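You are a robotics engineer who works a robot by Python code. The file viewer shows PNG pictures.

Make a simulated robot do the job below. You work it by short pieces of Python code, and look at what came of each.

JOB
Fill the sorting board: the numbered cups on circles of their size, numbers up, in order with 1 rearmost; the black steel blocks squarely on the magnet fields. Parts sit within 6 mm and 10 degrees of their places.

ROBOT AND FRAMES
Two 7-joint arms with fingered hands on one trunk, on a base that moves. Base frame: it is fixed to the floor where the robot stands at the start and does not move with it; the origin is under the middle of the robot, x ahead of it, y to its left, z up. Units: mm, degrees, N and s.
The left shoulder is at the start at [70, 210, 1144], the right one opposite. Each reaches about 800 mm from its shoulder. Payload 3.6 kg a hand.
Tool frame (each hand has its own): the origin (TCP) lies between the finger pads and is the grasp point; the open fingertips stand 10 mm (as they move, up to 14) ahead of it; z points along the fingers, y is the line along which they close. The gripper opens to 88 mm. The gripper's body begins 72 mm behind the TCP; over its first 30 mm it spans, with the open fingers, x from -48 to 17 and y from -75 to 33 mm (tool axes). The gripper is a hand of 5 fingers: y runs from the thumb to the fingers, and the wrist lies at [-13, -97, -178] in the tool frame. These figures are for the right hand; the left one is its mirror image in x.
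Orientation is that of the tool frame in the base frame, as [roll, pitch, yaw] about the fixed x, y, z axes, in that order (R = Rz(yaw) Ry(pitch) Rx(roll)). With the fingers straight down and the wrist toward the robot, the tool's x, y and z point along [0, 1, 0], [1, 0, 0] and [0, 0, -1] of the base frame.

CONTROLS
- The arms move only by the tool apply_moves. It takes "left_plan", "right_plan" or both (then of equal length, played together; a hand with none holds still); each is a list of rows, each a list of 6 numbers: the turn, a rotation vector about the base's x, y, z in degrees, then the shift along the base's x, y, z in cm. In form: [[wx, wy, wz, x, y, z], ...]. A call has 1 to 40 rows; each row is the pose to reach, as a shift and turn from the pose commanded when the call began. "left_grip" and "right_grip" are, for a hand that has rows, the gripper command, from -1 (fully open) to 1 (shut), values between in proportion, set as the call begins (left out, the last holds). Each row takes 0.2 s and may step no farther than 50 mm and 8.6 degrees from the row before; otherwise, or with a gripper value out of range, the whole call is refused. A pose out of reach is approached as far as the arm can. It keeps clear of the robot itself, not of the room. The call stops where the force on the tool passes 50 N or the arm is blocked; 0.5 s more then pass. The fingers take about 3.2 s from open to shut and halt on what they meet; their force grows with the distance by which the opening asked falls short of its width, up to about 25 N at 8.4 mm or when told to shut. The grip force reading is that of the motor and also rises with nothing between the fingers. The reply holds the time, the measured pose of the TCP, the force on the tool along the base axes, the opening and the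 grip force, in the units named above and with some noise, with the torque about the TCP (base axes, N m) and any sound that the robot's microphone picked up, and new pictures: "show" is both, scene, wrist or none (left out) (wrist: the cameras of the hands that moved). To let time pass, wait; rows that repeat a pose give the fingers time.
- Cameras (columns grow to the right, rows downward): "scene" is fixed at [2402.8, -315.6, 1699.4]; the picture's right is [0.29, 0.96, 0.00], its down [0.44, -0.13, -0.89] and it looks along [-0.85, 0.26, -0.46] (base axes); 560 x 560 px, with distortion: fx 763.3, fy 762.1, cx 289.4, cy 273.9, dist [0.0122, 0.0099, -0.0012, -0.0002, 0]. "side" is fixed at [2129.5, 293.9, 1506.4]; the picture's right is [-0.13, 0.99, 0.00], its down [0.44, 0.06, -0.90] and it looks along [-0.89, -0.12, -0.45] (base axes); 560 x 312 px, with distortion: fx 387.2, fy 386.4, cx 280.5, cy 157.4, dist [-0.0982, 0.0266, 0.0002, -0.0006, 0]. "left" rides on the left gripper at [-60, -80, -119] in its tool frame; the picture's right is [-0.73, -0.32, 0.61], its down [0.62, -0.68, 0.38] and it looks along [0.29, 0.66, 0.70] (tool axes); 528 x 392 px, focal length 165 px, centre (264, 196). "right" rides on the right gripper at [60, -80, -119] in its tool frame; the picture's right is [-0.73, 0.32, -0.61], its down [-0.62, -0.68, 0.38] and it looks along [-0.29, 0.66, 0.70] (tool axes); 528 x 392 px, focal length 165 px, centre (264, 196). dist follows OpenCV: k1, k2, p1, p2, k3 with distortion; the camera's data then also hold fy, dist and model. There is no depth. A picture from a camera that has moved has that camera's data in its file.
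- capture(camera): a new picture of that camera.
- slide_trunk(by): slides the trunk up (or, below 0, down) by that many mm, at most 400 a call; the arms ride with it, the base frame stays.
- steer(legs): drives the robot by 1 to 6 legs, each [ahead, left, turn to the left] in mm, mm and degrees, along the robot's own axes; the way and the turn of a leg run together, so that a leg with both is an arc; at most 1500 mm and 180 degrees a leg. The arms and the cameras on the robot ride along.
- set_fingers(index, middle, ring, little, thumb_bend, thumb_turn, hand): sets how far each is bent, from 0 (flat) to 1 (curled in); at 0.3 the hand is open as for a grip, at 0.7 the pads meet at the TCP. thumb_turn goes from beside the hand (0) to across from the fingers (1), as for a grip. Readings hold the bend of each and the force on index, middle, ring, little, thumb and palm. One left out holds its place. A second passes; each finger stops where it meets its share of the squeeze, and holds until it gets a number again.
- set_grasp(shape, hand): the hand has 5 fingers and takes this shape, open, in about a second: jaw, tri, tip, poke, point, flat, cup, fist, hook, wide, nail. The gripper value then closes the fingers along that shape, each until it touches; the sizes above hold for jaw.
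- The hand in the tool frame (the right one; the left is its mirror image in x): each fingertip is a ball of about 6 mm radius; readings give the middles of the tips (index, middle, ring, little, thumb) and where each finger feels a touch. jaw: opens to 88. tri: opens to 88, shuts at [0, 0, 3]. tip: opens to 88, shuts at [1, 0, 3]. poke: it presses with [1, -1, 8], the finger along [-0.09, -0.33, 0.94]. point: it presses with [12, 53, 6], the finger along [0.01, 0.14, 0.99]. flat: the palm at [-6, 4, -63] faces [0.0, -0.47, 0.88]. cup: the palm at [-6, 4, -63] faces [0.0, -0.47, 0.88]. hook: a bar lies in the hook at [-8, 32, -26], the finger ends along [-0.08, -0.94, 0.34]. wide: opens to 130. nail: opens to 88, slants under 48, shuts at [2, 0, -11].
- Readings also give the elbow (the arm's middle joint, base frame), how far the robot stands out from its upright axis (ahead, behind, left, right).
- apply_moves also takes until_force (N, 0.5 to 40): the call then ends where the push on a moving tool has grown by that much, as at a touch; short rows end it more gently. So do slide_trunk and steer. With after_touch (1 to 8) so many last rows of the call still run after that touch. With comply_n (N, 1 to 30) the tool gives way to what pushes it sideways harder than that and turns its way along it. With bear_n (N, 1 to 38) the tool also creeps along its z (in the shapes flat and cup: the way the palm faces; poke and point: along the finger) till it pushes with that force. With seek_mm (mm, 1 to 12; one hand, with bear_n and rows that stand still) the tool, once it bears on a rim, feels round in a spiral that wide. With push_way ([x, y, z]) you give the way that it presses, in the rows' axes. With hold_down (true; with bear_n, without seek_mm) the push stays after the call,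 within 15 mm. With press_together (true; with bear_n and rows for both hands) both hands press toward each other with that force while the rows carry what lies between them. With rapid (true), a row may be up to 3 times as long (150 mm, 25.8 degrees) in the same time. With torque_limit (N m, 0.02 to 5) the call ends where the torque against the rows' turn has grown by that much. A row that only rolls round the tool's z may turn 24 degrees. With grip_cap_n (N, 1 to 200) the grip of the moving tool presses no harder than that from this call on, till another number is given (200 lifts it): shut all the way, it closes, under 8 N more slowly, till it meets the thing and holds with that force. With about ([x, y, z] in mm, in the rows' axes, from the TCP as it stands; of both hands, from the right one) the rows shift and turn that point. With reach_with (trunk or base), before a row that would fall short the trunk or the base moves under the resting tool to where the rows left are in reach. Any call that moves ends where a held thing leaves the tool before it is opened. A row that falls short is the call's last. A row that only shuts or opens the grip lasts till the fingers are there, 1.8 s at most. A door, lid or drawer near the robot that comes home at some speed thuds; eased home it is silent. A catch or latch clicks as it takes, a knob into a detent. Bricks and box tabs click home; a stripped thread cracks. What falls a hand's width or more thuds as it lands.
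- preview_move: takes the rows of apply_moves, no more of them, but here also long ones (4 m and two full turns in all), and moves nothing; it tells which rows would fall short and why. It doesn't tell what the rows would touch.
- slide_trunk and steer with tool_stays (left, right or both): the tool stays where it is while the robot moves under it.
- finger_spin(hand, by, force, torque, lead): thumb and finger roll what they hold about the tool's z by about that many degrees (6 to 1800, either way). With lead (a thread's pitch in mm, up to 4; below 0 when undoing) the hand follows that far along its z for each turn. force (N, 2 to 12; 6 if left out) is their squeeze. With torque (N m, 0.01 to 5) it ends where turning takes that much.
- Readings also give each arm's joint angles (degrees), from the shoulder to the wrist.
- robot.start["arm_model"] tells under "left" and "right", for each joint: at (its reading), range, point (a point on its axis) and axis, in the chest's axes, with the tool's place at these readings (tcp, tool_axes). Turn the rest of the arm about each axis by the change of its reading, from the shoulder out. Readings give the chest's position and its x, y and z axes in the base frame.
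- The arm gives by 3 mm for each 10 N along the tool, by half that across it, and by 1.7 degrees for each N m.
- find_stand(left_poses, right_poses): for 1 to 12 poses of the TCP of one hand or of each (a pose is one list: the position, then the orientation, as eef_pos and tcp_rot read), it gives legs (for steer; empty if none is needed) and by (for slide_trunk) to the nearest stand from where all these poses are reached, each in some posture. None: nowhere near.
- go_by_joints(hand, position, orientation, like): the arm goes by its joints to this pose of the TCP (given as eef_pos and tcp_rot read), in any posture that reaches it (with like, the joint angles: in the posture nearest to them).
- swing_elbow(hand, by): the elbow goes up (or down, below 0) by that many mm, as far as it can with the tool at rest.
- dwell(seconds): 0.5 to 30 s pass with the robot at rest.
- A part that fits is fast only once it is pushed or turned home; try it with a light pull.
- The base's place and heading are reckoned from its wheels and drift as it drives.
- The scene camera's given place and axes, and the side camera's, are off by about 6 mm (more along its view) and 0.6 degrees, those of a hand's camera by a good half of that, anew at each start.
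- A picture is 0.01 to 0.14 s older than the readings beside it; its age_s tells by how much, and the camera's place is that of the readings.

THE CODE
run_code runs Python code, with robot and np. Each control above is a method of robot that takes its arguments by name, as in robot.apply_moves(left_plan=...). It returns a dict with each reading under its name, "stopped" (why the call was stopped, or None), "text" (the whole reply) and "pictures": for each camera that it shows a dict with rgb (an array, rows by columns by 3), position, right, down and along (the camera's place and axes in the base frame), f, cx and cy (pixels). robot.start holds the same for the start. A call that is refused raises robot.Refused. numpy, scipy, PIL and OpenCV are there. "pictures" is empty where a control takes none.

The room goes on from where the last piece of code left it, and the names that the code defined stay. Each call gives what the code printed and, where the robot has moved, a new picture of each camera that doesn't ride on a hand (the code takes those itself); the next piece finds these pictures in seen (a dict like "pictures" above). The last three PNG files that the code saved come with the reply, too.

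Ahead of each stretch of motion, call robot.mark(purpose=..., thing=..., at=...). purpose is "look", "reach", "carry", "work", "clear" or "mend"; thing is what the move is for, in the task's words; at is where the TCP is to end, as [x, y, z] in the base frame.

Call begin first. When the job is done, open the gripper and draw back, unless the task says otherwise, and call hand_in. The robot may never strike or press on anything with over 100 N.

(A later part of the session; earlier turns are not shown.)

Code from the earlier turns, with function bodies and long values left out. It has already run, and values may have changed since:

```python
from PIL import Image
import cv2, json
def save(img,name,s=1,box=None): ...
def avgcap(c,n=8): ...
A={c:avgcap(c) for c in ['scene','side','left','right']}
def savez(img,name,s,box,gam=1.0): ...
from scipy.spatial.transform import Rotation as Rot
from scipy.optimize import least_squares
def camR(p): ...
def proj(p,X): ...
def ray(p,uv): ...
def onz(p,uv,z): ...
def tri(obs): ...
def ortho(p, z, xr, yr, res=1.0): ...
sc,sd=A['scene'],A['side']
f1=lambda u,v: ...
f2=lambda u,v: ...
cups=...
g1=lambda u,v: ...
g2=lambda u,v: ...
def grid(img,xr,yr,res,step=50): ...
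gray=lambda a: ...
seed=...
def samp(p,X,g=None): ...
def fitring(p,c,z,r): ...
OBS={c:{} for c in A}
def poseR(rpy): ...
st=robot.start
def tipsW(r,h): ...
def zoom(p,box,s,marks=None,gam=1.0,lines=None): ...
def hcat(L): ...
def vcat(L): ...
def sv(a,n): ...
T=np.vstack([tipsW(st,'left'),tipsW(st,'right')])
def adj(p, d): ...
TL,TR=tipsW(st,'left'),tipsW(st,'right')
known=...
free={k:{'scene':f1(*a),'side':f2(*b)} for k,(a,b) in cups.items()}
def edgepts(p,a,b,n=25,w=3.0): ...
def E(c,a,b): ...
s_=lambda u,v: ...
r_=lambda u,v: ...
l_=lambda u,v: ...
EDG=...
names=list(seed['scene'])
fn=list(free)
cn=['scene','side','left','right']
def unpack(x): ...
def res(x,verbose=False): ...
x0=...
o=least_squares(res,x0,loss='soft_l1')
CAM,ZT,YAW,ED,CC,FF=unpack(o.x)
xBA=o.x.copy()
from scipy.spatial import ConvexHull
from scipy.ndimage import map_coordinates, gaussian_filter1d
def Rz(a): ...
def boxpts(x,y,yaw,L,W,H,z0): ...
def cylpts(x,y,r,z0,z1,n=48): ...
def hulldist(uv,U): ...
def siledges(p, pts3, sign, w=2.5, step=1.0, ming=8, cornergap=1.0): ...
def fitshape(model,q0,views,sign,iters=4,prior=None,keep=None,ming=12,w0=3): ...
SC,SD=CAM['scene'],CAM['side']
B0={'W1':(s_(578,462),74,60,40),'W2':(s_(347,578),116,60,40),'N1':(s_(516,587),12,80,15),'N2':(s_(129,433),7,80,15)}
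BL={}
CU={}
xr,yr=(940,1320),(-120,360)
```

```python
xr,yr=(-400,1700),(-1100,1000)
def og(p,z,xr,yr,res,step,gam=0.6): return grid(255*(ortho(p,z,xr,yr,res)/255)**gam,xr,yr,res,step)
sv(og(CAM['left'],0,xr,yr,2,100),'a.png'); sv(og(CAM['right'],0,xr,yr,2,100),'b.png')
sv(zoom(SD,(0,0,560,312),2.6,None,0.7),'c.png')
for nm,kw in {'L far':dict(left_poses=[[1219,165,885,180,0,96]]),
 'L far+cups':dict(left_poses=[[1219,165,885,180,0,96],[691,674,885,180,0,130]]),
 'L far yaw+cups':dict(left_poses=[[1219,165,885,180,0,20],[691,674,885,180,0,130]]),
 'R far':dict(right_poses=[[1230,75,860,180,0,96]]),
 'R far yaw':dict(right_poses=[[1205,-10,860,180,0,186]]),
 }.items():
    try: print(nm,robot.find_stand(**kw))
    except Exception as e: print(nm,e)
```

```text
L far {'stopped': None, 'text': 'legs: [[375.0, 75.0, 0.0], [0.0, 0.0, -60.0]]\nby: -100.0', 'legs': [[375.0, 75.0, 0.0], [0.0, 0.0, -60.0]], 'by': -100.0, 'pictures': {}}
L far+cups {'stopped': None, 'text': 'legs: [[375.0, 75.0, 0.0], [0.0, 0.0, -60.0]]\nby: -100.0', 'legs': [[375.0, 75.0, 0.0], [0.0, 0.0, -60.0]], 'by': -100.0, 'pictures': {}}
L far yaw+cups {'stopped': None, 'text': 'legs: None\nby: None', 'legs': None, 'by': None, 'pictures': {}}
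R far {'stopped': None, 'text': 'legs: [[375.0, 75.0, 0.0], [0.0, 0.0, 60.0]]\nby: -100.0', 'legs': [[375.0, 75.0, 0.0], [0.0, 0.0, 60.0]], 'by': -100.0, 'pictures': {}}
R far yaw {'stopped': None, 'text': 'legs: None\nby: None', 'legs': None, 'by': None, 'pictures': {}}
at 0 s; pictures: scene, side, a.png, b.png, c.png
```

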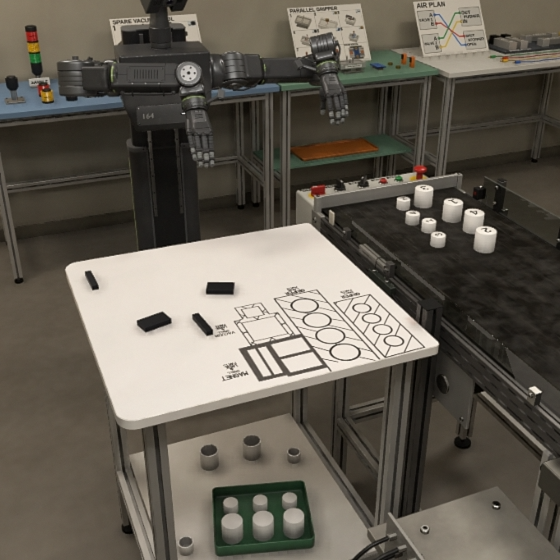

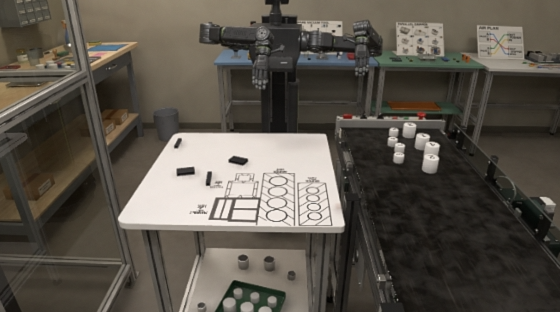

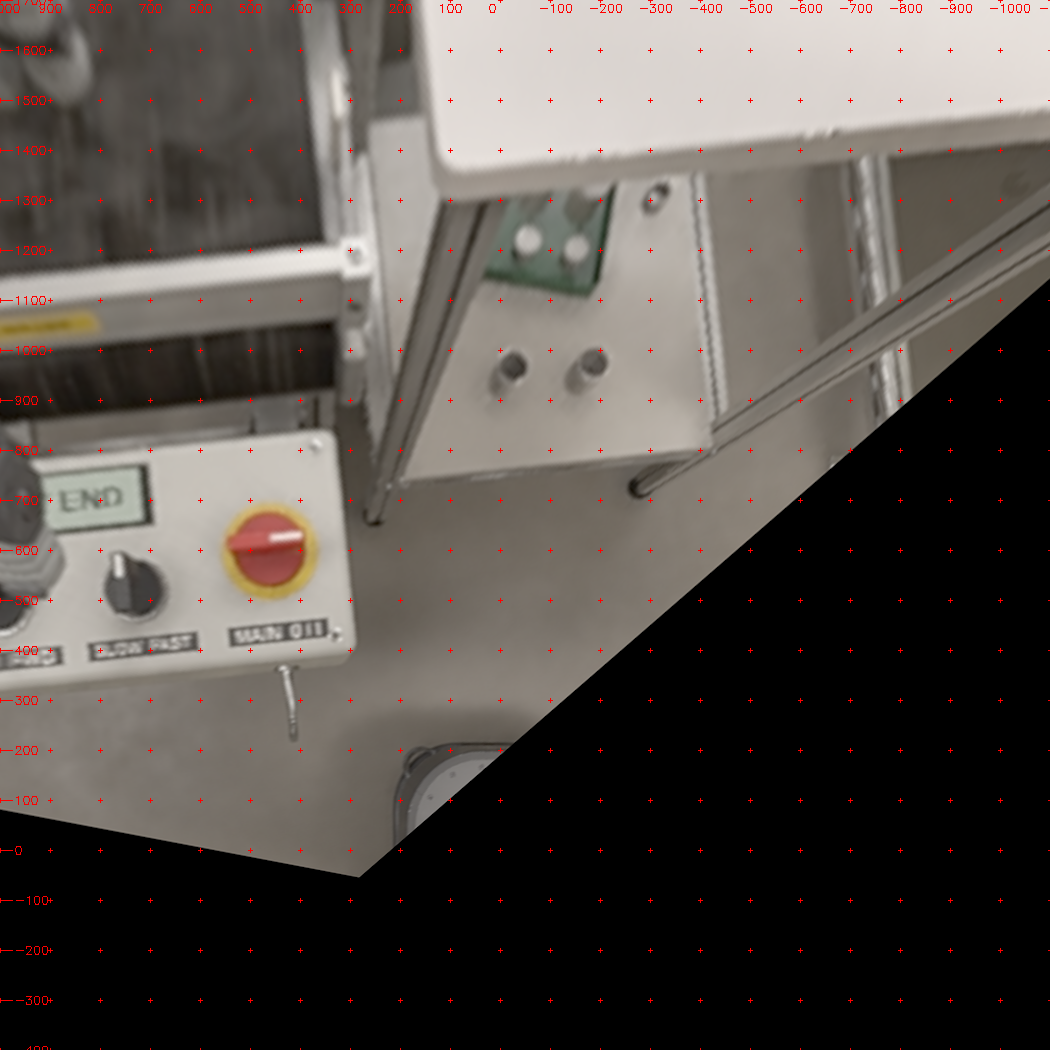

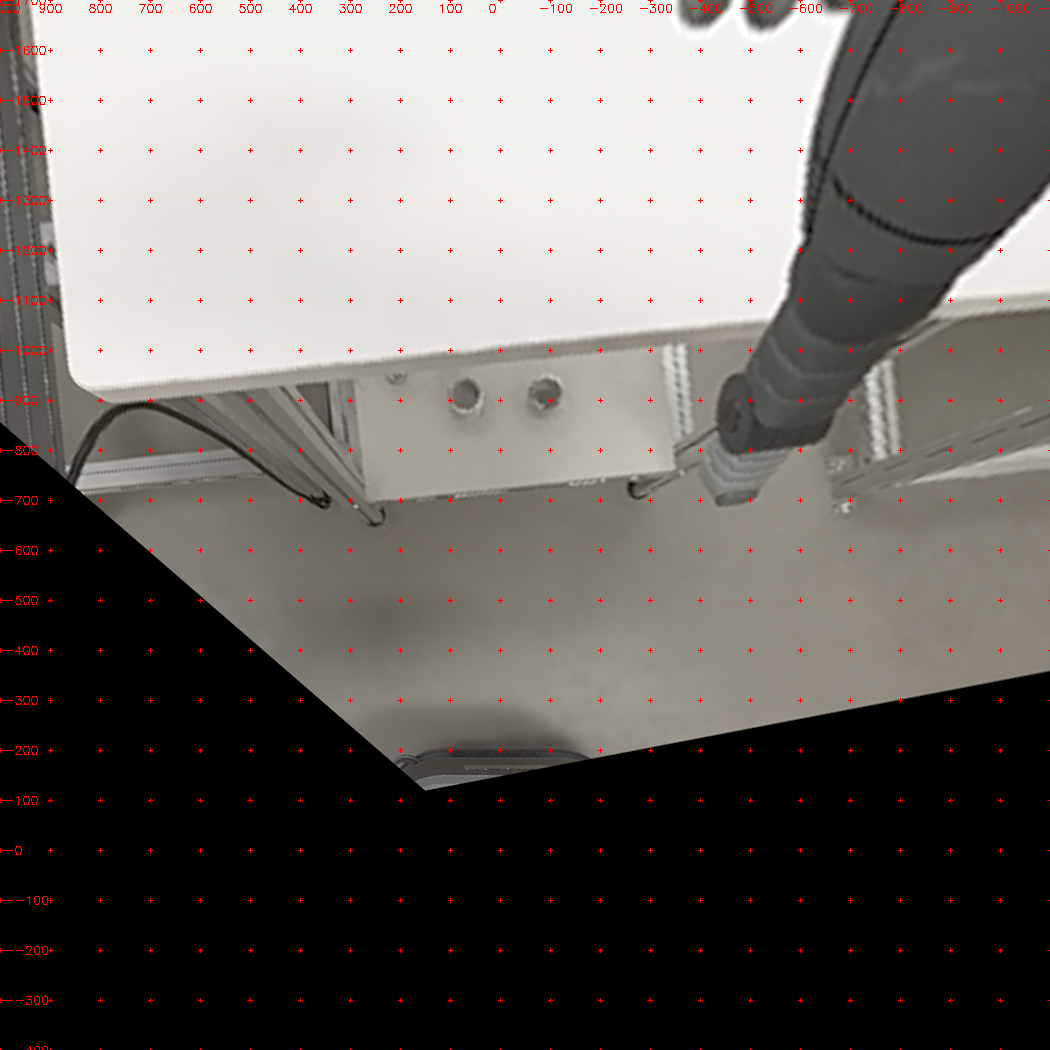

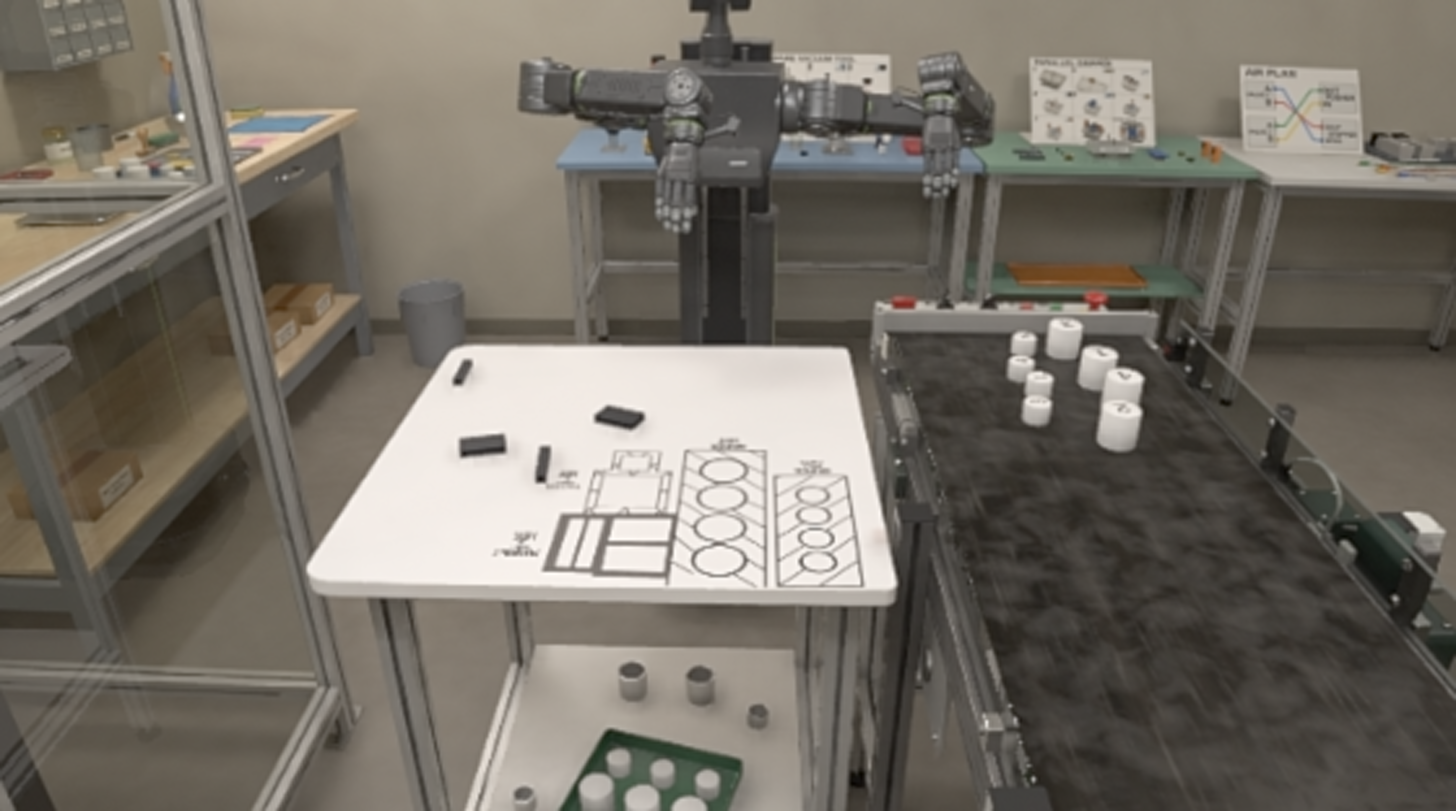

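```python
AM=robot.start['arm_model']
def rod(a,t):
    K=np.array([[0,-a[2],a[1]],[a[2],0,-a[0]],[-a[1],a[0],0]]); return np.eye(3)+np.sin(t)*K+(1-np.cos(t))*K@K
MM={h:dict(at=np.array(AM[h]['at']),P=np.array(AM[h]['point']),Ax=np.array(AM[h]['axis'])/np.linalg.norm(AM[h]['axis'],axis=1)[:,None],tcp=np.array(AM[h]['tcp']),R=np.array(AM[h]['tool_axes']).T,rng=np.array(AM[h]['range'])) for h in AM}
def fk(h,q):
    m=MM[h]; R=np.eye(3); t=np.zeros(3); Ps=[];As=[]
    for i in range(7):
        Ps.append(R@m['P'][i]+t); As.append(R@m['Ax'][i])
        Ri=rod(m['Ax'][i],np.radians(q[i]-m['at'][i])); t=t+R@(m['P'][i]-Ri@m['P'][i]); R=R@Ri
    return R@m['tcp']+t,R@m['R'],np.array(Ps),np.array(As)
def ik(h,p,R,q0,it=80,marg=2):
    m=MM[h]; lo,hi=m['rng'][:,0]+marg,m['rng'][:,1]-marg; q=np.clip(np.array(q0,float),lo,hi)
    for k in range(it):
        x,Rc,Ps,As=fk(h,q); e=np.r_[(p-x)/300,Rot.from_matrix(R@Rc.T).as_rotvec()]
        J=np.vstack([np.cross(As,x-Ps).T/300,As.T])
        g=(np.exp(-(q-lo)/10)-np.exp(-(hi-q)/10))*0.15*(k<it-15)
        act=np.ones(7)
        for _ in range(2):
            Ja=J*act; Ji=Ja.T@np.linalg.inv(Ja@Ja.T+2e-3*np.eye(6)); dq=Ji@e+(np.eye(7)-Ji@Ja)@(g*act)
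            act=act*~(((q<=lo+1e-6)&(dq<0))|((q>=hi-1e-6)&(dq>0)))
        dq=np.degrees(dq); dq*=min(1,15/np.abs(dq).max()) if np.abs(dq).max()>0 else 1; q=np.clip(q+dq,lo,hi)
    x,Rc,Ps,As=fk(h,q); err=np.linalg.norm(p-x)+3*np.degrees(np.linalg.norm(Rot.from_matrix(R@Rc.T).as_rotvec()))
    return q,err,np.minimum(q-m['rng'][:,0],m['rng'][:,1]-q).min(),Ps
def toolR(phi): return poseR([180,0,90+phi])   # tool y heads phi (base frame)
RT=Rz(YAW)
def t2w(x,y,z=0): return RT@np.array([x,y,z],float)
def w2t(p): return RT.T@np.array([p[0],p[1],p[2] if len(p)>2 else 0],float)
for q4 in (2,10,15,20,30,40,50):
    q=MM['right']['at'].copy(); q[3]=q4; _,_,Ps,_=fk('right',q); print(q4,np.linalg.norm(Ps[5]-Ps[1]))
# fields
FD={}
for k,q0 in {'Wf':[1228,72,96,70,48],'Wn':[1173,67,96,70,48],'Nl':[1204,15,6,98,18],'Nr':[1206,-8,6,98,18]}.items():
    q,e,n=fitshape(lambda q:boxpts(*q,0,ZT)[:4],q0,[SC],-1,w0=1.5); FD[k]=q; print(k,q,e,w2t(q[:2]))
def tochest(stand,dz,p,R):
    Rb=Rz(stand[2]); return Rb.T@(np.array(p)-[stand[0],stand[1],1143.3+dz]),Rb.T@R
def best(stand,dz,p,phi,h='right'):
    pc,Rc=tochest(stand,dz,p,toolR(phi)); out=[]
    for q0 in ([100,30,-90,80,-100,70,-100],[90,100,-90,60,-90,60,-40],[0,60,-30,80,-90,60,-40]):
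        q,e,mg,Ps=ik(h,pc,Rc,q0,it=50)
        if e<2: out.append((round(mg),q.round(),round(Ps[3][2])))
    return max(out,key=lambda a:a[0]) if out else None
tg={'W1':([905,-18,861],-18),'W2':([1007,-182,861],20.6),'N1':([1046,-87,861],12),'N2':([785,-294,861],9),'N2s':([785,-294,861],-81),
'Wf':([1228,72,861],6),'Nr':([1206,-8,861],6),'Nrs':([1206,-8,861],-84),
'C4':([1219,165,885],56),'C1':([1024,144,885],56),'c4':([1209,274,868],56),'c1':([1070,260,868],56),
'L2':([880,666,885],80),'L3':([577,643,885],80),'L4':([771,694,885],90),'Sa':([585,577,868],60),'Sd':([826,564,868],90)}
for (bx,by,hd) in [(405,60,60),(405,-40,35),(410,100,80)]:
    w=t2w(bx,by); stand=(w[0],w[1],hd+YAW); print('stand',np.round(stand))
    for k,(p,phi) in tg.items(): print('  ',k,[best(stand,dz,p,phi) for dz in (0,130)])
```

```text
2 598.8437024916152
10 600.7225374624494
15 600.4115871812891
20 598.9584776781481
30 592.6390408396294
40 581.8124210891334
50 566.5611961249908
Wf [1228.25   71.98   96.07   68.02   47.93] 0.09523094358286244 [1229.01  -57.65    0.  ]
Wn [1171.42   66.83   96.15   68.51   48.44] 0.0984549869132536 [1171.95  -56.79    0.  ]
Nl [1204.22   14.85    4.43   96.31   17.54] 0.010180795728786052 [1199.09 -111.93    0.  ]
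Nr [1205.69   -7.73    4.72   96.34   17.  ] 0.09147639219369097 [1198.19 -134.54    0.  ]
stand [396. 102.  66.]
   W1 [None, None]
   W2 [(18, array([  30.,  129., -126.,   96., -105.,  -34., -133.]), 142), (2, array([  80.,  131., -145.,   82., -139.,  -14., -124.]), 8)]
   N1 [(12, array([  51.,  135., -110.,  107., -139.,    6., -102.]), 116), (11, array([  93.,  133., -136.,   93., -140.,   14., -122.]), -31)]
   N2 [None, None]
   N2s [(2, array([  36.,  145., -141.,  125., -159.,   31.,   -5.]), 182), None]
   Wf [(37, array([   3.,  104.,  -52.,   69.,  -84.,   21., -135.]), 54), (34, array([  -0.,   80.,  -38.,   50., -102.,   22., -138.]), -73)]
   Nr [(26, array([  77.,  111., -105.,   73.,  -98.,   32., -146.]), 10), (2, array([  54.,   90., -121.,   56.,  -47.,    3., -170.]), -28)]
   Nrs [(7, array([-59., 109.,  -6.,  45., -67.,  68., -66.]), 24), None]
   C4 [None, None]
   C1 [(22, array([  17.,  125.,  -71.,  115., -134.,   -4., -117.]), 150), (27, array([  71.,  107., -120.,  103., -133.,    7., -138.]), 6)]
   c4 [None, None]
   c1 [(15, array([  -1.,  109.,  -38.,  100.,  -92.,   14., -157.]), 81), (30, array([  70.,   86., -114.,   86., -119.,   11., -142.]), -28)]
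   L2 [(7, array([  86.,   29., -101.,   54.,  -94.,   42., -165.]), -23), (2, array([  58.,   13.,  -42.,   30., -132.,   44.,  170.]), -140)]
   L3 [(25, array([  95.,   10., -112.,   86., -122.,   56., -101.]), 17), (27, array([  78.,    6., -113.,   73., -137.,   49.,  -99.]), -77)]
   L4 [(10, array([  87.,   22., -102.,   58.,  -96.,   42., -162.]), -20), (5, array([  52.,    3.,  -27.,   38., -150.,   50.,  167.]), -167)]
   Sa [(17, array([ 105.,    6., -125.,  101., -121.,   64.,  -66.]), 65), (17, array([  82.,    5., -125.,   87., -139.,   64.,  -65.]), -56)]
   Sd [(22, array([  89.,   49., -106.,   92., -110.,   39., -150.]), -13), (27, array([  76.,   41., -111.,   78., -119.,   24., -145.]), -72)]
stand [407.   3.  41.]
   W1 [(4, array([ -46.,  134.,    7.,  140., -132.,   70.,  -26.]), 129), (2, array([  88.,   59., -142.,  123., -151.,   79.,  -30.]), -28)]
   W2 [(26, array([  82.,  115., -105.,  118., -123.,   37., -139.]), 6), (3, array([  93.,  100., -139.,  104., -161.,   21., -101.]), -24)]
   N1 [(29, array([  86.,   96., -106.,  115., -134.,   51., -113.]), -9), (10, array([   9.,   80.,  -45.,  101., -154.,   41.,  -99.]), -68)]
   N2 [None, None]
   N2s [None, (12, array([ -33.,  102.,  -47.,  132., -146.,   68.,   15.]), 25)]
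   Wf [(34, array([  84.,   47., -103.,   48., -110.,   47., -129.]), -30), None]
   Nr [(35, array([  86.,   63., -105.,   67., -115.,   46., -125.]), -19), (41, array([  69.,   51., -106.,   47., -114.,   29., -123.]), -84)]
   Nrs [None, None]
   C4 [None, None]
   C1 [(23, array([  90.,   65., -104.,  101., -112.,   42., -149.]), -8), (33, array([  75.,   57., -108.,   89., -126.,   27., -139.]), -59)]
   c4 [None, None]
   c1 [(14, array([  87.,   40., -104.,   69., -100.,   39., -158.]), -20), (8, array([  41.,   14.,  -15.,   52., -151.,   55.,  164.]), -205)]
   L2 [None, None]
   L3 [None, None]
   L4 [None, None]
   Sa [None, None]
   Sd [None, None]
stand [397. 143.  86.]
   W1 [None, None]
   W2 [None, None]
   N1 [(3, array([  53.,  143., -144.,   87., -117.,  -24., -115.]), 122), None]
   N2 [None, None]
   N2s [(18, array([ -48.,   68., -125.,   99.,  -48.,  -60.,  -47.]), -81), None]
   Wf [(6, array([  92.,  129., -112.,   59.,  -89.,   35., -166.]), -17), (33, array([ -30.,   81.,  -83.,   35., -103.,  -25.,  -70.]), -70)]
   Nr [(19, array([ -16.,   95., -128.,   56.,  -76.,  -50.,  -79.]), 10), (25, array([-41.,  73., -87.,  28., -89., -35., -73.]), -91)]
   Nrs [(26, array([  -8.,   94., -109.,   34.,  -12.,   55.,  -94.]), -3), None]
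   C4 [None, None]
   C1 [(13, array([  21.,  134., -115.,  108., -110.,  -36., -141.]), 176), (10, array([  71.,  131., -137.,   96., -137.,  -14., -135.]), 41)]
   c4 [None, (22, array([  24.,   78., -122.,   24., -124.,  -45.,  -90.]), -86)]
   c1 [(20, array([  33.,  127.,  -98.,  101., -135.,  -12., -112.]), 134), (19, array([  62.,  111., -128.,   88., -105.,  -11., -150.]), 24)]
   L2 [(25, array([  89.,   74., -103.,   90., -110.,   43., -147.]), -9), (36, array([  76.,   65., -111.,   78., -120.,   24., -135.]), -48)]
   L3 [(16, array([ 103.,   41., -122.,  117., -132.,   65.,  -82.]), 43), (13, array([  82.,   37., -120.,  105., -151.,   60.,  -76.]), -52)]
   L4 [(32, array([  89.,   65., -104.,   96., -115.,   45., -140.]), -9), (35, array([  74.,   57., -106.,   84., -129.,   30., -130.]), -61)]
   Sa [(8, array([ 113.,   30., -137.,  128., -129.,   73.,  -46.]), 89), (7, array([  88.,   29., -135.,  114., -147.,   74.,  -43.]), -31)]
   Sd [(28, array([  17.,   90.,  -36.,  116., -120.,   40., -144.]), -8), (26, array([  18.,   76.,  -51.,  102., -138.,   30., -139.]), -84)]
at 0 s; pictures: none, as the robot has not moved
```

```python
print(robot.preview_move(right_plan=[[0,0,0,0,-30,0],[0,0,0,0,-30,-18]]))
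print(robot.preview_move(right_plan=[[0,0,0,15,-25,0],[0,0,50,15,-25,-16]]))
def swivel(h,pc,Rc,q0):
    # trace the self-motion from a solution, within limits
    m=MM[h]; out=[]
    q,e,mg,Ps=ik(h,pc,Rc,q0,it=60)
    if e>2: return []
    for sg in (1,-1):
        qq=q.copy(); prev=None; L=[]
        for k in range(45):
            x,R,Ps,As=fk(h,qq); J=np.vstack([np.cross(As,x-Ps).T/300,As.T]); n=np.linalg.svd(J)[2][-1]
            n=n*sg if prev is None else n*np.sign(n@prev); prev=n
            e=np.r_[(pc-x)/300,Rot.from_matrix(Rc@R.T).as_rotvec()]
            L.append((qq.copy(),Ps[3].copy()))
            qq=qq+8*n+np.degrees(np.linalg.pinv(J,1e-3)@e)
            if (qq<m['rng'][:,0]).any() or (qq>m['rng'][:,1]).any(): break
        out=L[::-1] if sg==1 else out+L
    return out
def rep(stand,dz,p,phi):
    pc,Rc=tochest(stand,dz,p,toolR(phi)); s=''
    for q0 in ([20,50,-30,80,60,-60,0],[100,100,-110,80,80,-50,0]):
        L=swivel('right',pc,Rc,q0)
        if not L: s+='  --none--'; continue
        mg=[np.minimum(q-MM['right']['rng'][:,0],MM['right']['rng'][:,1]-q).min() for q,_ in L]; i=int(np.argmax(mg)); z=[e[2]+1143+dz for _,e in L]
        s+='  ez %d..%d mg %d %s'%(min(z),max(z),mg[i],L[i][0].round().astype(int))
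    return s
tg.update({'C4':([1219,165,885],48),'c4':([1209,274,868],50)})
for (bx,by,hd,dz,keys) in [(220,-20,0,0,['N2','W1']),(405,-40,32,0,['W1','W2','N1','N2','Wf','Nr']),(405,40,32,0,['W1','W2','N1','N2','Wf','Nr']),(405,40,32,150,['W1','W2','N1','N2']),(405,100,55,0,list(tg))]:
    w=t2w(bx,by); stand=(w[0],w[1],hd+YAW); print('stand',np.round(stand),dz)
    for k in keys: print('  ',k,rep(stand,dz,*tg[k]))
```

```text
{'stopped': None, 'text': 'every row is in reach\nright fingertips at the last pose, as now bent (base frame): [[616.0, -271.0, 866.0], [617.0, -285.0, 865.0], [617.0, -299.0, 868.0], [615.0, -312.0, 884.0], [517.0, -276.0, 867.0]]', 'every row is in reach': '', 'right fingertips at the last pose, as now bent (base frame)': [[616.0, -271.0, 866.0], [617.0, -285.0, 865.0], [617.0, -299.0, 868.0], [615.0, -312.0, 884.0], [517.0, -276.0, 867.0]], 'pictures': {}}
{'stopped': None, 'text': 'right hand would fall short: row 2 (row 2: joint 7 at its end (1 is at the shoulder); short by 109.0 mm and 34.0 degrees; the last pose is in reach with the trunk moved by -100.0 mm; with reach_with the robot looks for a place from which the rows are in reach)\nright fingertips at the last pose, as now bent (base frame): [[744.0, -185.0, 886.0], [756.0, -194.0, 885.0], [767.0, -203.0, 888.0], [775.0, -212.0, 904.0], [685.0, -264.0, 887.0]]', 'right hand would fall short': 'row 2 (row 2: joint 7 at its end (1 is at the shoulder); short by 109.0 mm and 34.0 degrees; the last pose is in reach with the trunk moved by -100.0 mm; with reach_with the robot looks for a place from which the rows are in reach)', 'right fingertips at the last pose, as now bent (base frame)': [[744.0, -185.0, 886.0], [756.0, -194.0, 885.0], [767.0, -203.0, 888.0], [775.0, -212.0, 904.0], [685.0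, -264.0, 887.0]], 'pictures': {}}
stand [221.   3.   6.] 0
   N2   ez 932..1188 mg 38 [  86   73 -104  104   58  -43   44]  ez 930..1187 mg 38 [  85   73 -103  104   58  -43   44]
   W1   ez 1029..1189 mg 22 [  95    9 -124   60   71  -57   90]  ez 1021..1190 mg 21 [  93   10 -120   60   68  -59   89]
stand [407.   3.  38.] 0
   W1   --none--  --none--
   W2   ez 920..1307 mg 26 [ 100  112 -117  117   57  -44   36]  ez 933..1306 mg 26 [ 102  112 -118  117   57  -44   35]
   N1   ez 945..1130 mg 28 [-32  89  13 113  46 -53  66]  ez 1130..1308 mg 30 [-19  96  -5 113  46 -48  73]
   N2   --none--  --none--
   Wf   ez 1009..1154 mg 36 [  85   40 -108   43   75  -45   48]  ez 1009..1151 mg 35 [  85   40 -107   43   75  -45   48]
   Nr   ez 958..1199 mg 36 [  89   57 -111   64   68  -44   55]  ez 958..1178 mg 36 [  88   58 -109   64   67  -45   54]
stand [399.  82.  38.] 0
   W1   ez 1186..1322 mg 2 [-29 117 -10 141  38 -70 138]  ez 1184..1321 mg 2 [-29 117 -10 141  38 -70 138]
   W2   ez 937..1272 mg 32 [ 58 115 -91 108  78 -21  22]  ez 937..1272 mg 32 [ 58 115 -91 108  78 -21  22]
   N1   ez 1039..1301 mg 34 [  6 107 -42 109  50 -28  73]  ez 1038..1300 mg 34 [  6 107 -42 109  50 -29  73]
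   N2   --none--  ez 1250..1326 mg 16 [-21 127 -99 128 104  63  14]
   Wf   ez 992..1172 mg 38 [  85   51 -107   49   76  -43   43]  ez 992..1163 mg 38 [  86   51 -108   49   77  -42   43]
   Nr   ez 958..1204 mg 38 [  85   67 -104   64   71  -42   43]  ez 958..1173 mg 38 [  84   67 -102   64   71  -42   43]
stand [399.  82.  38.] 150
   W1   ez 1142..1261 mg 7 [  77   72 -134  121   17  -73  140]  ez 1136..1257 mg 7 [  80   72 -137  121   17  -73  141]
   W2   ez 999..1236 mg 32 [-31  39  35  91  55 -48 -12]  ez 1266..1303 mg 40 [  45   94 -103   91  -28   -8  131]
   N1   ez 998..1285 mg 51 [ -6  80 -32  92  29 -29  72]  ez 998..1270 mg 51 [ -6  80 -33  92  29 -29  72]
   N2   ez 1004..1145 mg 20 [-43  -2  69 110  62 -60 -40]  ez 1261..1291 mg 2 [  90  144 -144  110   14   -5   55]
stand [392. 142.  61.] 0
   W1   --none--  --none--
   W2   ez 1176..1275 mg 28 [   4  118 -116   91   87   50   48]  ez 1171..1220 mg 5 [  66  141 -118   91  159  -20  -63]
   N1   ez 1052..1266 mg 16 [  43  130 -106  103  -33   -1  154]  ez 1058..1266 mg 16 [  43  130 -106  103  -29   -1  150]
   N2   --none--  --none--
   N2s   --none--  ez 1318..1319 mg 2 [  35  143 -137  120   25  -28  170]
   Wf   ez 1017..1218 mg 50 [ 29  97 -62  65  86 -31  38]  ez 1020..1218 mg 50 [ 28  97 -61  65  86 -31  38]
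   Nr   ez 1207..1229 mg 34 [-18 112 -58  68  19  10 135]  ez 971..1219 mg 42 [ 48 105 -88  68 100 -24  25]
   Nrs   --none--  ez 1128..1138 mg 3 [  99   77 -139   40   87  -78  111]
   C4   ez 996..1140 mg 39 [  87   88 -106   54  121  -42  -33]  ez 995..1141 mg 39 [  85   88 -104   54  120  -42  -33]
   C1   ez 1239..1326 mg 25 [ 26 122 -72 113 -39   7 142]  ez 949..1278 mg 28 [ 60 119 -90 113  97 -24  -5]
   c4   ez 988..1186 mg 42 [ 80  76 -99  52 112 -39 -21]  ez 988..1154 mg 42 [  82   76 -101   52  113  -38  -21]
   c1   ez 1086..1260 mg 45 [ 15 101 -44  99  87 -24  14]  ez 1077..1260 mg 45 [ 13 101 -42  99  88 -24  14]
   L2   ez 976..1200 mg 40 [  88   29 -104   61   85  -41   18]  ez 976..1200 mg 40 [  88   29 -104   61   85  -41   18]
   L3   ez 1031..1276 mg 27 [ 103    5 -120   92   60  -51   87]  ez 1017..1278 mg 27 [ 100    7 -116   92   58  -54   85]
   L4   ez 965..1211 mg 39 [  88   22 -104   66   81  -41   22]  ez 965..1211 mg 39 [  89   21 -104   66   81  -41   22]
   Sa   ez 1141..1296 mg 17 [ 111    0 -130  106   60  -60  121]  ez 1141..1296 mg 17 [ 111    1 -129  106   60  -60  121]
   Sd   ez 933..1229 mg 39 [  86   49 -102   96   68  -41   29]  ez 934..1230 mg 39 [  86   49 -102   96   68  -41   29]
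at 0 s; pictures: scene, side
```

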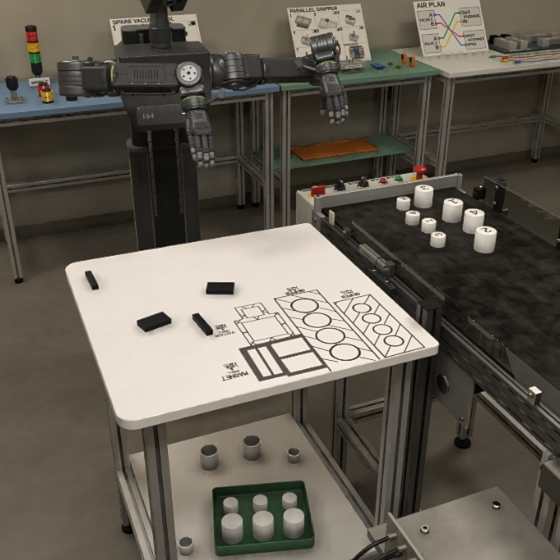

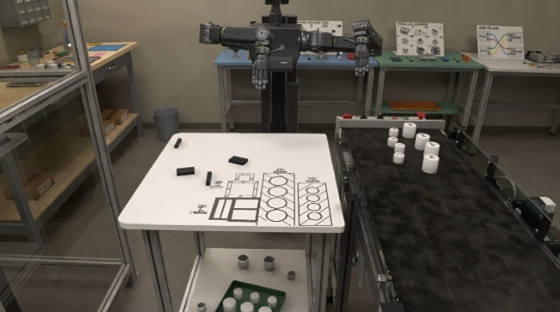

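```python
def emul(h,stand,dz,seq,cur):
    # preview as if the robot stood at 'stand'
    p0=np.array(cur[h+'_eef_pos']); R0=poseR(cur[h+'_tcp_rot']); b=cur['robot x, y, heading']; Rb=Rz(b[2]); rows=[]
    for p,phi in seq:
        pc,Rc=tochest(stand,dz,p,toolR(phi)); pw=Rb@pc+[b[0],b[1],cur['chest position'][2]]; Rw=Rb@Rc
        rows.append(list(np.r_[np.degrees(Rot.from_matrix(Rw@R0.T).as_rotvec()),(pw-p0)/10]))
    return robot.preview_move(**{h+'_plan':[[float(v) for v in r] for r in rows]})['text'].split('\n')[0]
def ud(p,phi,up=70): return [(np.array(p)+[0,0,up],phi),(np.array(p),phi),(np.array(p)+[0,0,up],phi)]
tg['Wn']=([1171,67,861],6); tg['Nl']=([1204,15,861],6)
seq=sum([ud(*tg[k]) for k in ['W1','Wf','W2','Wn','N1','Nl']],[])
def repL(stand,dz,p,phi):
    pc,Rc=tochest(stand,dz,p,toolR(phi)); s=''
    for q0 in ([-58,77,85,125,85,-80,23],[90,50,-110,80,80,-50,40]):
        L=swivel('left',pc,Rc,q0)
        if not L: s+='  --none--'; continue
        mg=[np.minimum(q-MM['right']['rng'][:,0],MM['right']['rng'][:,1]-q).min() for q,_ in L]; i=int(np.argmax(mg)); z=[e[2]+1143+dz for _,e in L]
        s+='  ez %d..%d mg %d %s'%(min(z),max(z),mg[i],L[i][0].round().astype(int))
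    return s
for (bx,by,hd,dz) in [(405,-150,-30,0),(405,-200,-30,0),(405,-200,-33,60),(405,-260,-30,0)]:
    w=t2w(bx,by); stand=(w[0],w[1],hd+YAW); print('stand',np.round(stand),dz, emul('left',stand,dz,seq,st))
    for k in ['W1','Wf','W2','Wn','N1','Nl']: print('  ',k,repL(stand,dz,*tg[k]))
    print('   N2',rep(stand,dz,*tg['N2']))
```

```text
stand [ 419. -107.  -24.] 0 left hand would fall short: row 5, 6, 7, 8, 9, 17, 18 (row 5: joint 1, 2 at its end (1 is at the shoulder); short by 65.0 mm and 0.0 degrees; another posture of the arm reaches the last pose; with reach_with the robot looks for a place from which the rows are in reach)
   W1   ez 1162..1303 mg 7 [-56 108  27 137  31 -56  93]  ez 984..1169 mg 7 [  8  71 -26 137  33 -74  62]
   Wf   --none--  ez 1004..1157 mg 38 [  84   46 -105   45   77  -43   40]
   W2   --none--  ez 1161..1245 mg 10 [ 106   23 -133   95   67  -70  125]
   Wn   ez 1216..1229 mg 2 [-64 145   6  72  96 -16  71]  ez 941..1186 mg 33 [  88   59 -108   72   62  -47   60]
   N1   --none--  ez 1092..1228 mg 16 [ 105   44 -130  101   54  -64  108]
   Nl   --none--  ez 973..1174 mg 34 [  87   46 -108   57   67  -47   57]
   N2   ez 984..1274 mg 16 [ 105   27 -128  128   36  -50   94]  ez 983..1285 mg 16 [  97   32 -120  128   37  -56   85]
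stand [ 424. -156.  -24.] 0 left hand would fall short: row 5, 6, 8, 17 (row 5: joint 1, 2 at its end (1 is at the shoulder); short by 48.0 mm and 0.0 degrees; another posture of the arm reaches the last pose; with reach_with the robot looks for a place from which the rows are in reach)
   W1   ez 951..1126 mg 5 [-60  88  35 138  34 -57  70]  ez 1125..1318 mg 5 [-31 123 -10 138  16 -40 114]
   Wf   --none--  ez 1001..1160 mg 40 [  84   52 -105   46   81  -41   34]
   W2   --none--  ez 1160..1235 mg 9 [ 107   32 -134  104   61  -71  125]
   Wn   ez 1208..1236 mg 4 [-62 142   0  72 105 -11  61]  ez 939..1182 mg 36 [  88   65 -108   72   65  -44   54]
   N1   ez 1212..1265 mg 5 [-60 139  27 106  55 -51 116]  ez 1081..1215 mg 15 [ 104   55 -128  106   49  -65  104]
   Nl   --none--  ez 966..1178 mg 36 [  87   53 -107   60   68  -45   53]
   N2   ez 1018..1307 mg 16 [ 108   15 -129  128   36  -54  105]  ez 1021..1301 mg 16 [ 101   20 -122  128   37  -59   97]
stand [ 424. -156.  -27.] 60 left hand would fall short: row 4, 5, 6, 8, 9, 11, 17, 18 (row 4: joint 1 at its end (1 is at the shoulder); short by 17.0 mm and 1.0 degrees; another posture of the arm reaches the last pose; with reach_with the robot looks for a place from which the rows are in reach)
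   W1   ez 930..1183 mg 10 [-54  88  15 133  19 -50  82]  ez 1184..1327 mg 10 [-42 106  -5 133  10 -46 105]
   Wf   --none--  ez 1044..1178 mg 38 [ 63  52 -73  41  65 -41  30]
   W2   --none--  ez 1175..1259 mg 10 [ 101   34 -137  101   55  -68  131]
   Wn   --none--  ez 980..1213 mg 42 [  75   66 -101   69   60  -38   57]
   N1   --none--  ez 1067..1242 mg 17 [  96   56 -129  104   42  -62  110]
   Nl   --none--  ez 1006..1204 mg 41 [  76   55 -101   57   63  -40   55]
   N2   ez 979..1296 mg 21 [  87   18 -121  120   29  -59   92]  ez 967..1297 mg 22 [  88   17 -122  120   29  -59   93]
stand [ 430. -216.  -24.] 0 left hand would fall short: row 5, 6, 17 (row 5: joint 1 at its end (1 is at the shoulder); short by 44.0 mm and 0.0 degrees; another posture of the arm reaches the last pose; with reach_with the robot looks for a place from which the rows are in reach)
   W1   ez 941..1078 mg 6 [-50  63  35 137  43 -61  40]  ez 1027..1330 mg 6 [-29 137 -30 137 -19 -33 152]
   Wf   --none--  ez 1008..1155 mg 40 [  83   57 -104   43   88  -39   23]
   W2   ez 1225..1239 mg 2 [-63 144  32 112  59 -63 130]  ez 1167..1227 mg 8 [ 112   42 -139  112   56  -70  125]
   Wn   ez 1188..1232 mg 5 [-60 132   2  70 110 -12  45]  ez 943..1174 mg 40 [  87   70 -107   70   70  -41   44]
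   N1   ez 1200..1288 mg 13 [-52 134  14 110  50 -45 118]  ez 1050..1201 mg 17 [ 106   66 -129  110   46  -63   98]
   Nl   --none--  ez 964..1178 mg 38 [  86   60 -107   61   72  -42   45]
   N2   ez 1073..1318 mg 18 [ 104    5 -123  126   40  -61  109]  ez 1077..1314 mg 18 [ 105    5 -124  126   40  -60  110]
at 0 s; pictures: scene, side
```

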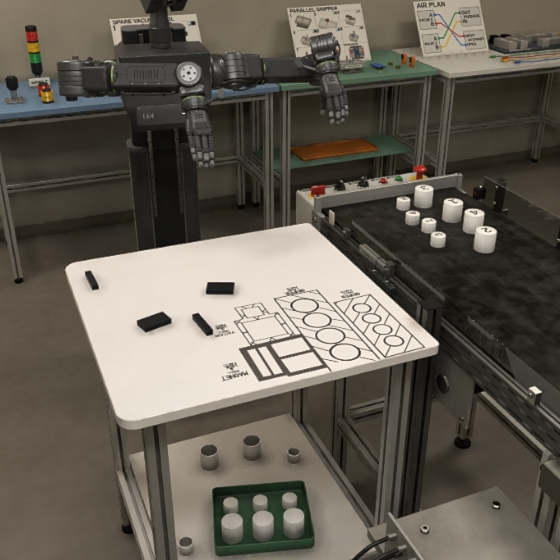

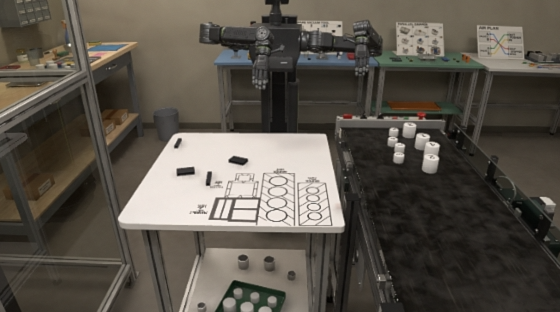

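```python
def show(r,h='right'):
    global cur
    cur=r
    print('stopped',r['stopped'],'t',r['time_s'])
    for k in ['eef_pos','tcp_rot','contact_force','grip_width','grip_force','finger forces','fingertips','joint angles','elbow']: print(' ',k,r.get(h+'_'+k),end=';')
    print('\n  base',r['robot x, y, heading'],'chest',r['chest position'],'out',r['stands out'])
    ex=[l for l in r['text'].split('\n') if l.split(':')[0] not in st]
    if ex: print('  EXTRA',ex)
pc,Rc=tochest((174,0,0),0,[785,-292,970],toolR(9)); q,e,mg,Ps=ik('right',pc,Rc,[88,65,-104,95,60,-50,45]); print(q,e,mg,Ps[3])
robot.mark(purpose='reach',thing='narrow black steel block',at=[785,-292,864])
show(robot.steer(legs=[[170,0,0]]))
try:
    show(robot.go_by_joints(hand='right',position=[785,-292,970],orientation=[180,0,99],like=[float(v) for v in q]))
except robot.Refused as e: print('refused',e)
```

```text
[ 100.07   56.69 -103.5    90.46   77.44  -51.91   30.83] 4.3171292215384015e-13 29.091099372122514 [ 257.73 -452.89   26.91]
stopped None t 2.5
  eef_pos [734.5, 24.7, 1048.2];  tcp_rot [-179.8, 0.1, 89.9];  contact_force [0.9, -0.1, 0.2];  grip_width 87.7;  grip_force 0.0;  finger forces [0.0, 0.0, 0.0, 0.0, 0.1, 0.0];  fingertips [[4.7, 49.2, 2.2], [-8.5, 50.1, 3.1], [-22.9, 49.7, -0.9], [-35.5, 48.1, -15.9], [0.2, -50.5, 0.7]];  joint angles [104.7, 15.1, -93.8, 90.1, -111.8, 80.9, -102.5];  elbow [528.9, -261.5, 1219.1];
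  base [161.8, -0.9, 0.2] chest [167.8, 2.3, 1144.2] out [632.0, 267.0, 579.0, 320.0]
stopped None t 6.8
  eef_pos [785.1, -291.7, 970.2];  tcp_rot [179.9, -0.1, 98.9];  contact_force [0.5, -0.3, -0.2];  grip_width 88.1;  grip_force 0.0;  finger forces [0.0, 0.1, 0.1, 0.0, 0.1, 0.1];  fingertips [[4.7, 49.2, 2.2], [-8.5, 50.1, 3.1], [-22.9, 49.7, -0.9], [-35.5, 48.1, -15.9], [0.2, -50.5, 0.7]];  joint angles [96.7, 56.6, -98.5, 89.3, 76.5, -53.5, 29.5];  elbow [427.1, -448.5, 1160.3];
  base [161.8, -0.9, 0.2] chest [167.5, 0.4, 1142.6] out [685.0, 267.0, 578.0, 518.0]
at 7 s; pictures: scene, side
```

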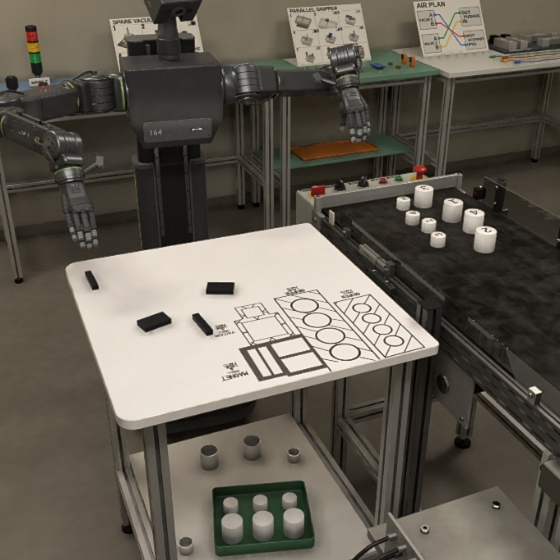

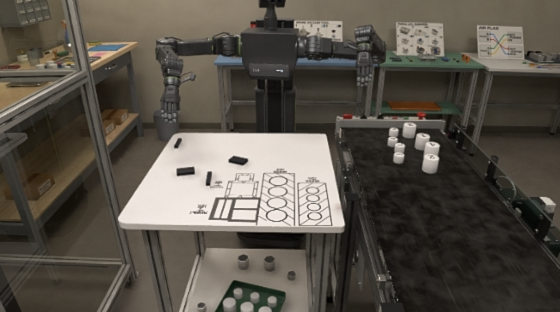

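```python
DR=xBA[18:24].copy(); DL=xBA[12:18].copy()
VIEWS=[]
def avgcap(c,n=6):
    ps=[robot.capture(camera=c)['pictures'][c] for i in range(n)]
    p=dict(ps[-1]); p['rgb']=np.mean([q['rgb'].astype(float) for q in ps],0)
    for k in ('position','right','down','along'): p[k]=np.mean([q[k] for q in ps],0)
    return p
def handview(tag,h='right'):
    p=avgcap(h); VIEWS.append((tag,h,p,cur)); return adj(p,DR if h=='right' else DL)
def boxlines(q,z0=None):
    b=boxpts(*q,ZT if z0 is None else z0); return [b[[0,1,2,3,0]],b[[4,5,6,7,4]]]+[b[[i,i+4]] for i in range(4)]
def circ(x,y,z,r,n=40):
    th=np.linspace(0,2*np.pi,n); return np.c_[x+r*np.cos(th),y+r*np.sin(th),np.full(n,z)]
def boardlines():
    L=[circ(*c,ZT,29.5 if i<4 else 19.3) for i,c in enumerate(CC)]+[boxpts(*q,0,ZT)[[0,1,2,3,0]] for q in FD.values()]
    cs=[(ED['near'],ED['left']),(ED['far'],ED['left']),(ED['far'],ED['right']),(ED['near'],ED['right']),(ED['near'],ED['left'])]
    for a,b in zip(cs[:-1],cs[1:]): L.append(np.linspace(t2w(*a,ZT),t2w(*b,ZT),30))
    return L
def vis(p,L): 
    out=[]
    for l in L:
        l=np.array(l); d=l-p['position']; m=d@camR(p)[2]>0.3*np.linalg.norm(d,axis=1)
        if m.sum()>1: out.append(l[m])
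    return out
p=handview('N2hover'); pl=handview('A0','left')
LL=boardlines()+sum([boxlines(q) for q in BL.values()],[])
sv(zoom(p,(0,0,528,392),2.5,tipsW(cur,'right'),1,vis(p,LL)),'a.png')
sv(zoom(pl,(0,0,528,392),2.5,tipsW(cur,'left'),1,vis(pl,LL)),'b.png')
q,e,n=fitshape(lambda q:boxpts(*q,75,13,12,ZT),BL['N2'][:3],[p],1); print(q,e,n,BL['N2'])
def stT(bx,by,hd): w=t2w(bx,by); return (w[0],w[1],hd+YAW)
for s_t,keys in [((405,-40,32),['Nr','N1','Nl','W2','Wf']),((405,-100,32),['Nr','N1','Nl','W2','Wf']),((405,-100,32),['Wf','W1']),((405,40,32),['Nr','N1','Nl','W2','Wf','W1','Wn']),((300,60,20),['W1']),((405,100,55),['Wf','L4','C1','L3','C4']),((405,100,55),['Wn','Sa','c1','Sd','c4'])]:
    for dz in (0,100): print(s_t,dz,keys,emul('right',stT(*s_t),dz,sum([ud(*tg[k]) for k in keys],[]),cur))
```

```text
[ 784.24 -295.84    8.34] 0.35438743762541947 [126] [ 784.91 -293.69    8.94   74.75   13.36   12.21]
(405, -40, 32) 0 ['Nr', 'N1', 'Nl', 'W2', 'Wf'] every row is in reach
(405, -40, 32) 100 ['Nr', 'N1', 'Nl', 'W2', 'Wf'] every row is in reach
(405, -100, 32) 0 ['Nr', 'N1', 'Nl', 'W2', 'Wf'] every row is in reach
(405, -100, 32) 100 ['Nr', 'N1', 'Nl', 'W2', 'Wf'] right hand would fall short: row 14 (row 14: the arm is stretched; short by 42.0 mm and 0.0 degrees; another posture of the arm reaches the last pose; with reach_with the robot looks for a place from which the rows are in reach)
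(405, -100, 32) 0 ['Wf', 'W1'] right hand would fall short: row 4, 6 (row 4: joint 3, 6 at its end (1 is at the shoulder); short by 8.0 mm and 1.0 degrees; another posture of the arm reaches the last pose; with reach_with the robot looks for a place from which the rows are in reach)
(405, -100, 32) 100 ['Wf', 'W1'] right hand would fall short: row 2 (row 2: the arm is stretched; short by 36.0 mm and 0.0 degrees; another posture of the arm reaches the last pose; with reach_with the robot looks for a place from which the rows are in reach)
(405, 40, 32) 0 ['Nr', 'N1', 'Nl', 'W2', 'Wf', 'W1', 'Wn'] right hand would fall short: row 16, 17, 18, 19 (row 16: joint 6 at its end (1 is at the shoulder); short by 105.0 mm and 8.0 degrees; another posture of the arm reaches the last pose; with reach_with the robot looks for a place from which the rows are in reach)
(405, 40, 32) 100 ['Nr', 'N1', 'Nl', 'W2', 'Wf', 'W1', 'Wn'] right hand would fall short: row 16, 18 (row 16: joint 6 at its end (1 is at the shoulder); short by 24.0 mm and 2.0 degrees; another posture of the arm reaches the last pose; with reach_with the robot looks for a place from which the rows are in reach)
(300, 60, 20) 0 ['W1'] every row is in reach
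(300, 60, 20) 100 ['W1'] every row is in reach
Traceback (most recent call last):
  File "code14", line 33, in <module>
    for dz in (0,100): print(s_t,dz,keys,emul('right',stT(*s_t),dz,sum([ud(*tg[k]) for k in keys],[]),cur))
                                         ~~~~^^^^^^^^^^^^^^^^^^^^^^^^^^^^^^^^^^^^^^^^^^^^^^^^^^^^^^^^^^^^^
  File "code12", line 8, in emul
    return robot.preview_move(**{h+'_plan':[[float(v) for v in r] for r in rows]})['text'].split('\n')[0]
           ~~~~~~~~~~~~~~~~~~^^^^^^^^^^^^^^^^^^^^^^^^^^^^^^^^^^^^^^^^^^^^^^^^^^^^^
Refused: row 14 goes too far
at 7 s; pictures: scene, side, a.png, b.png
```

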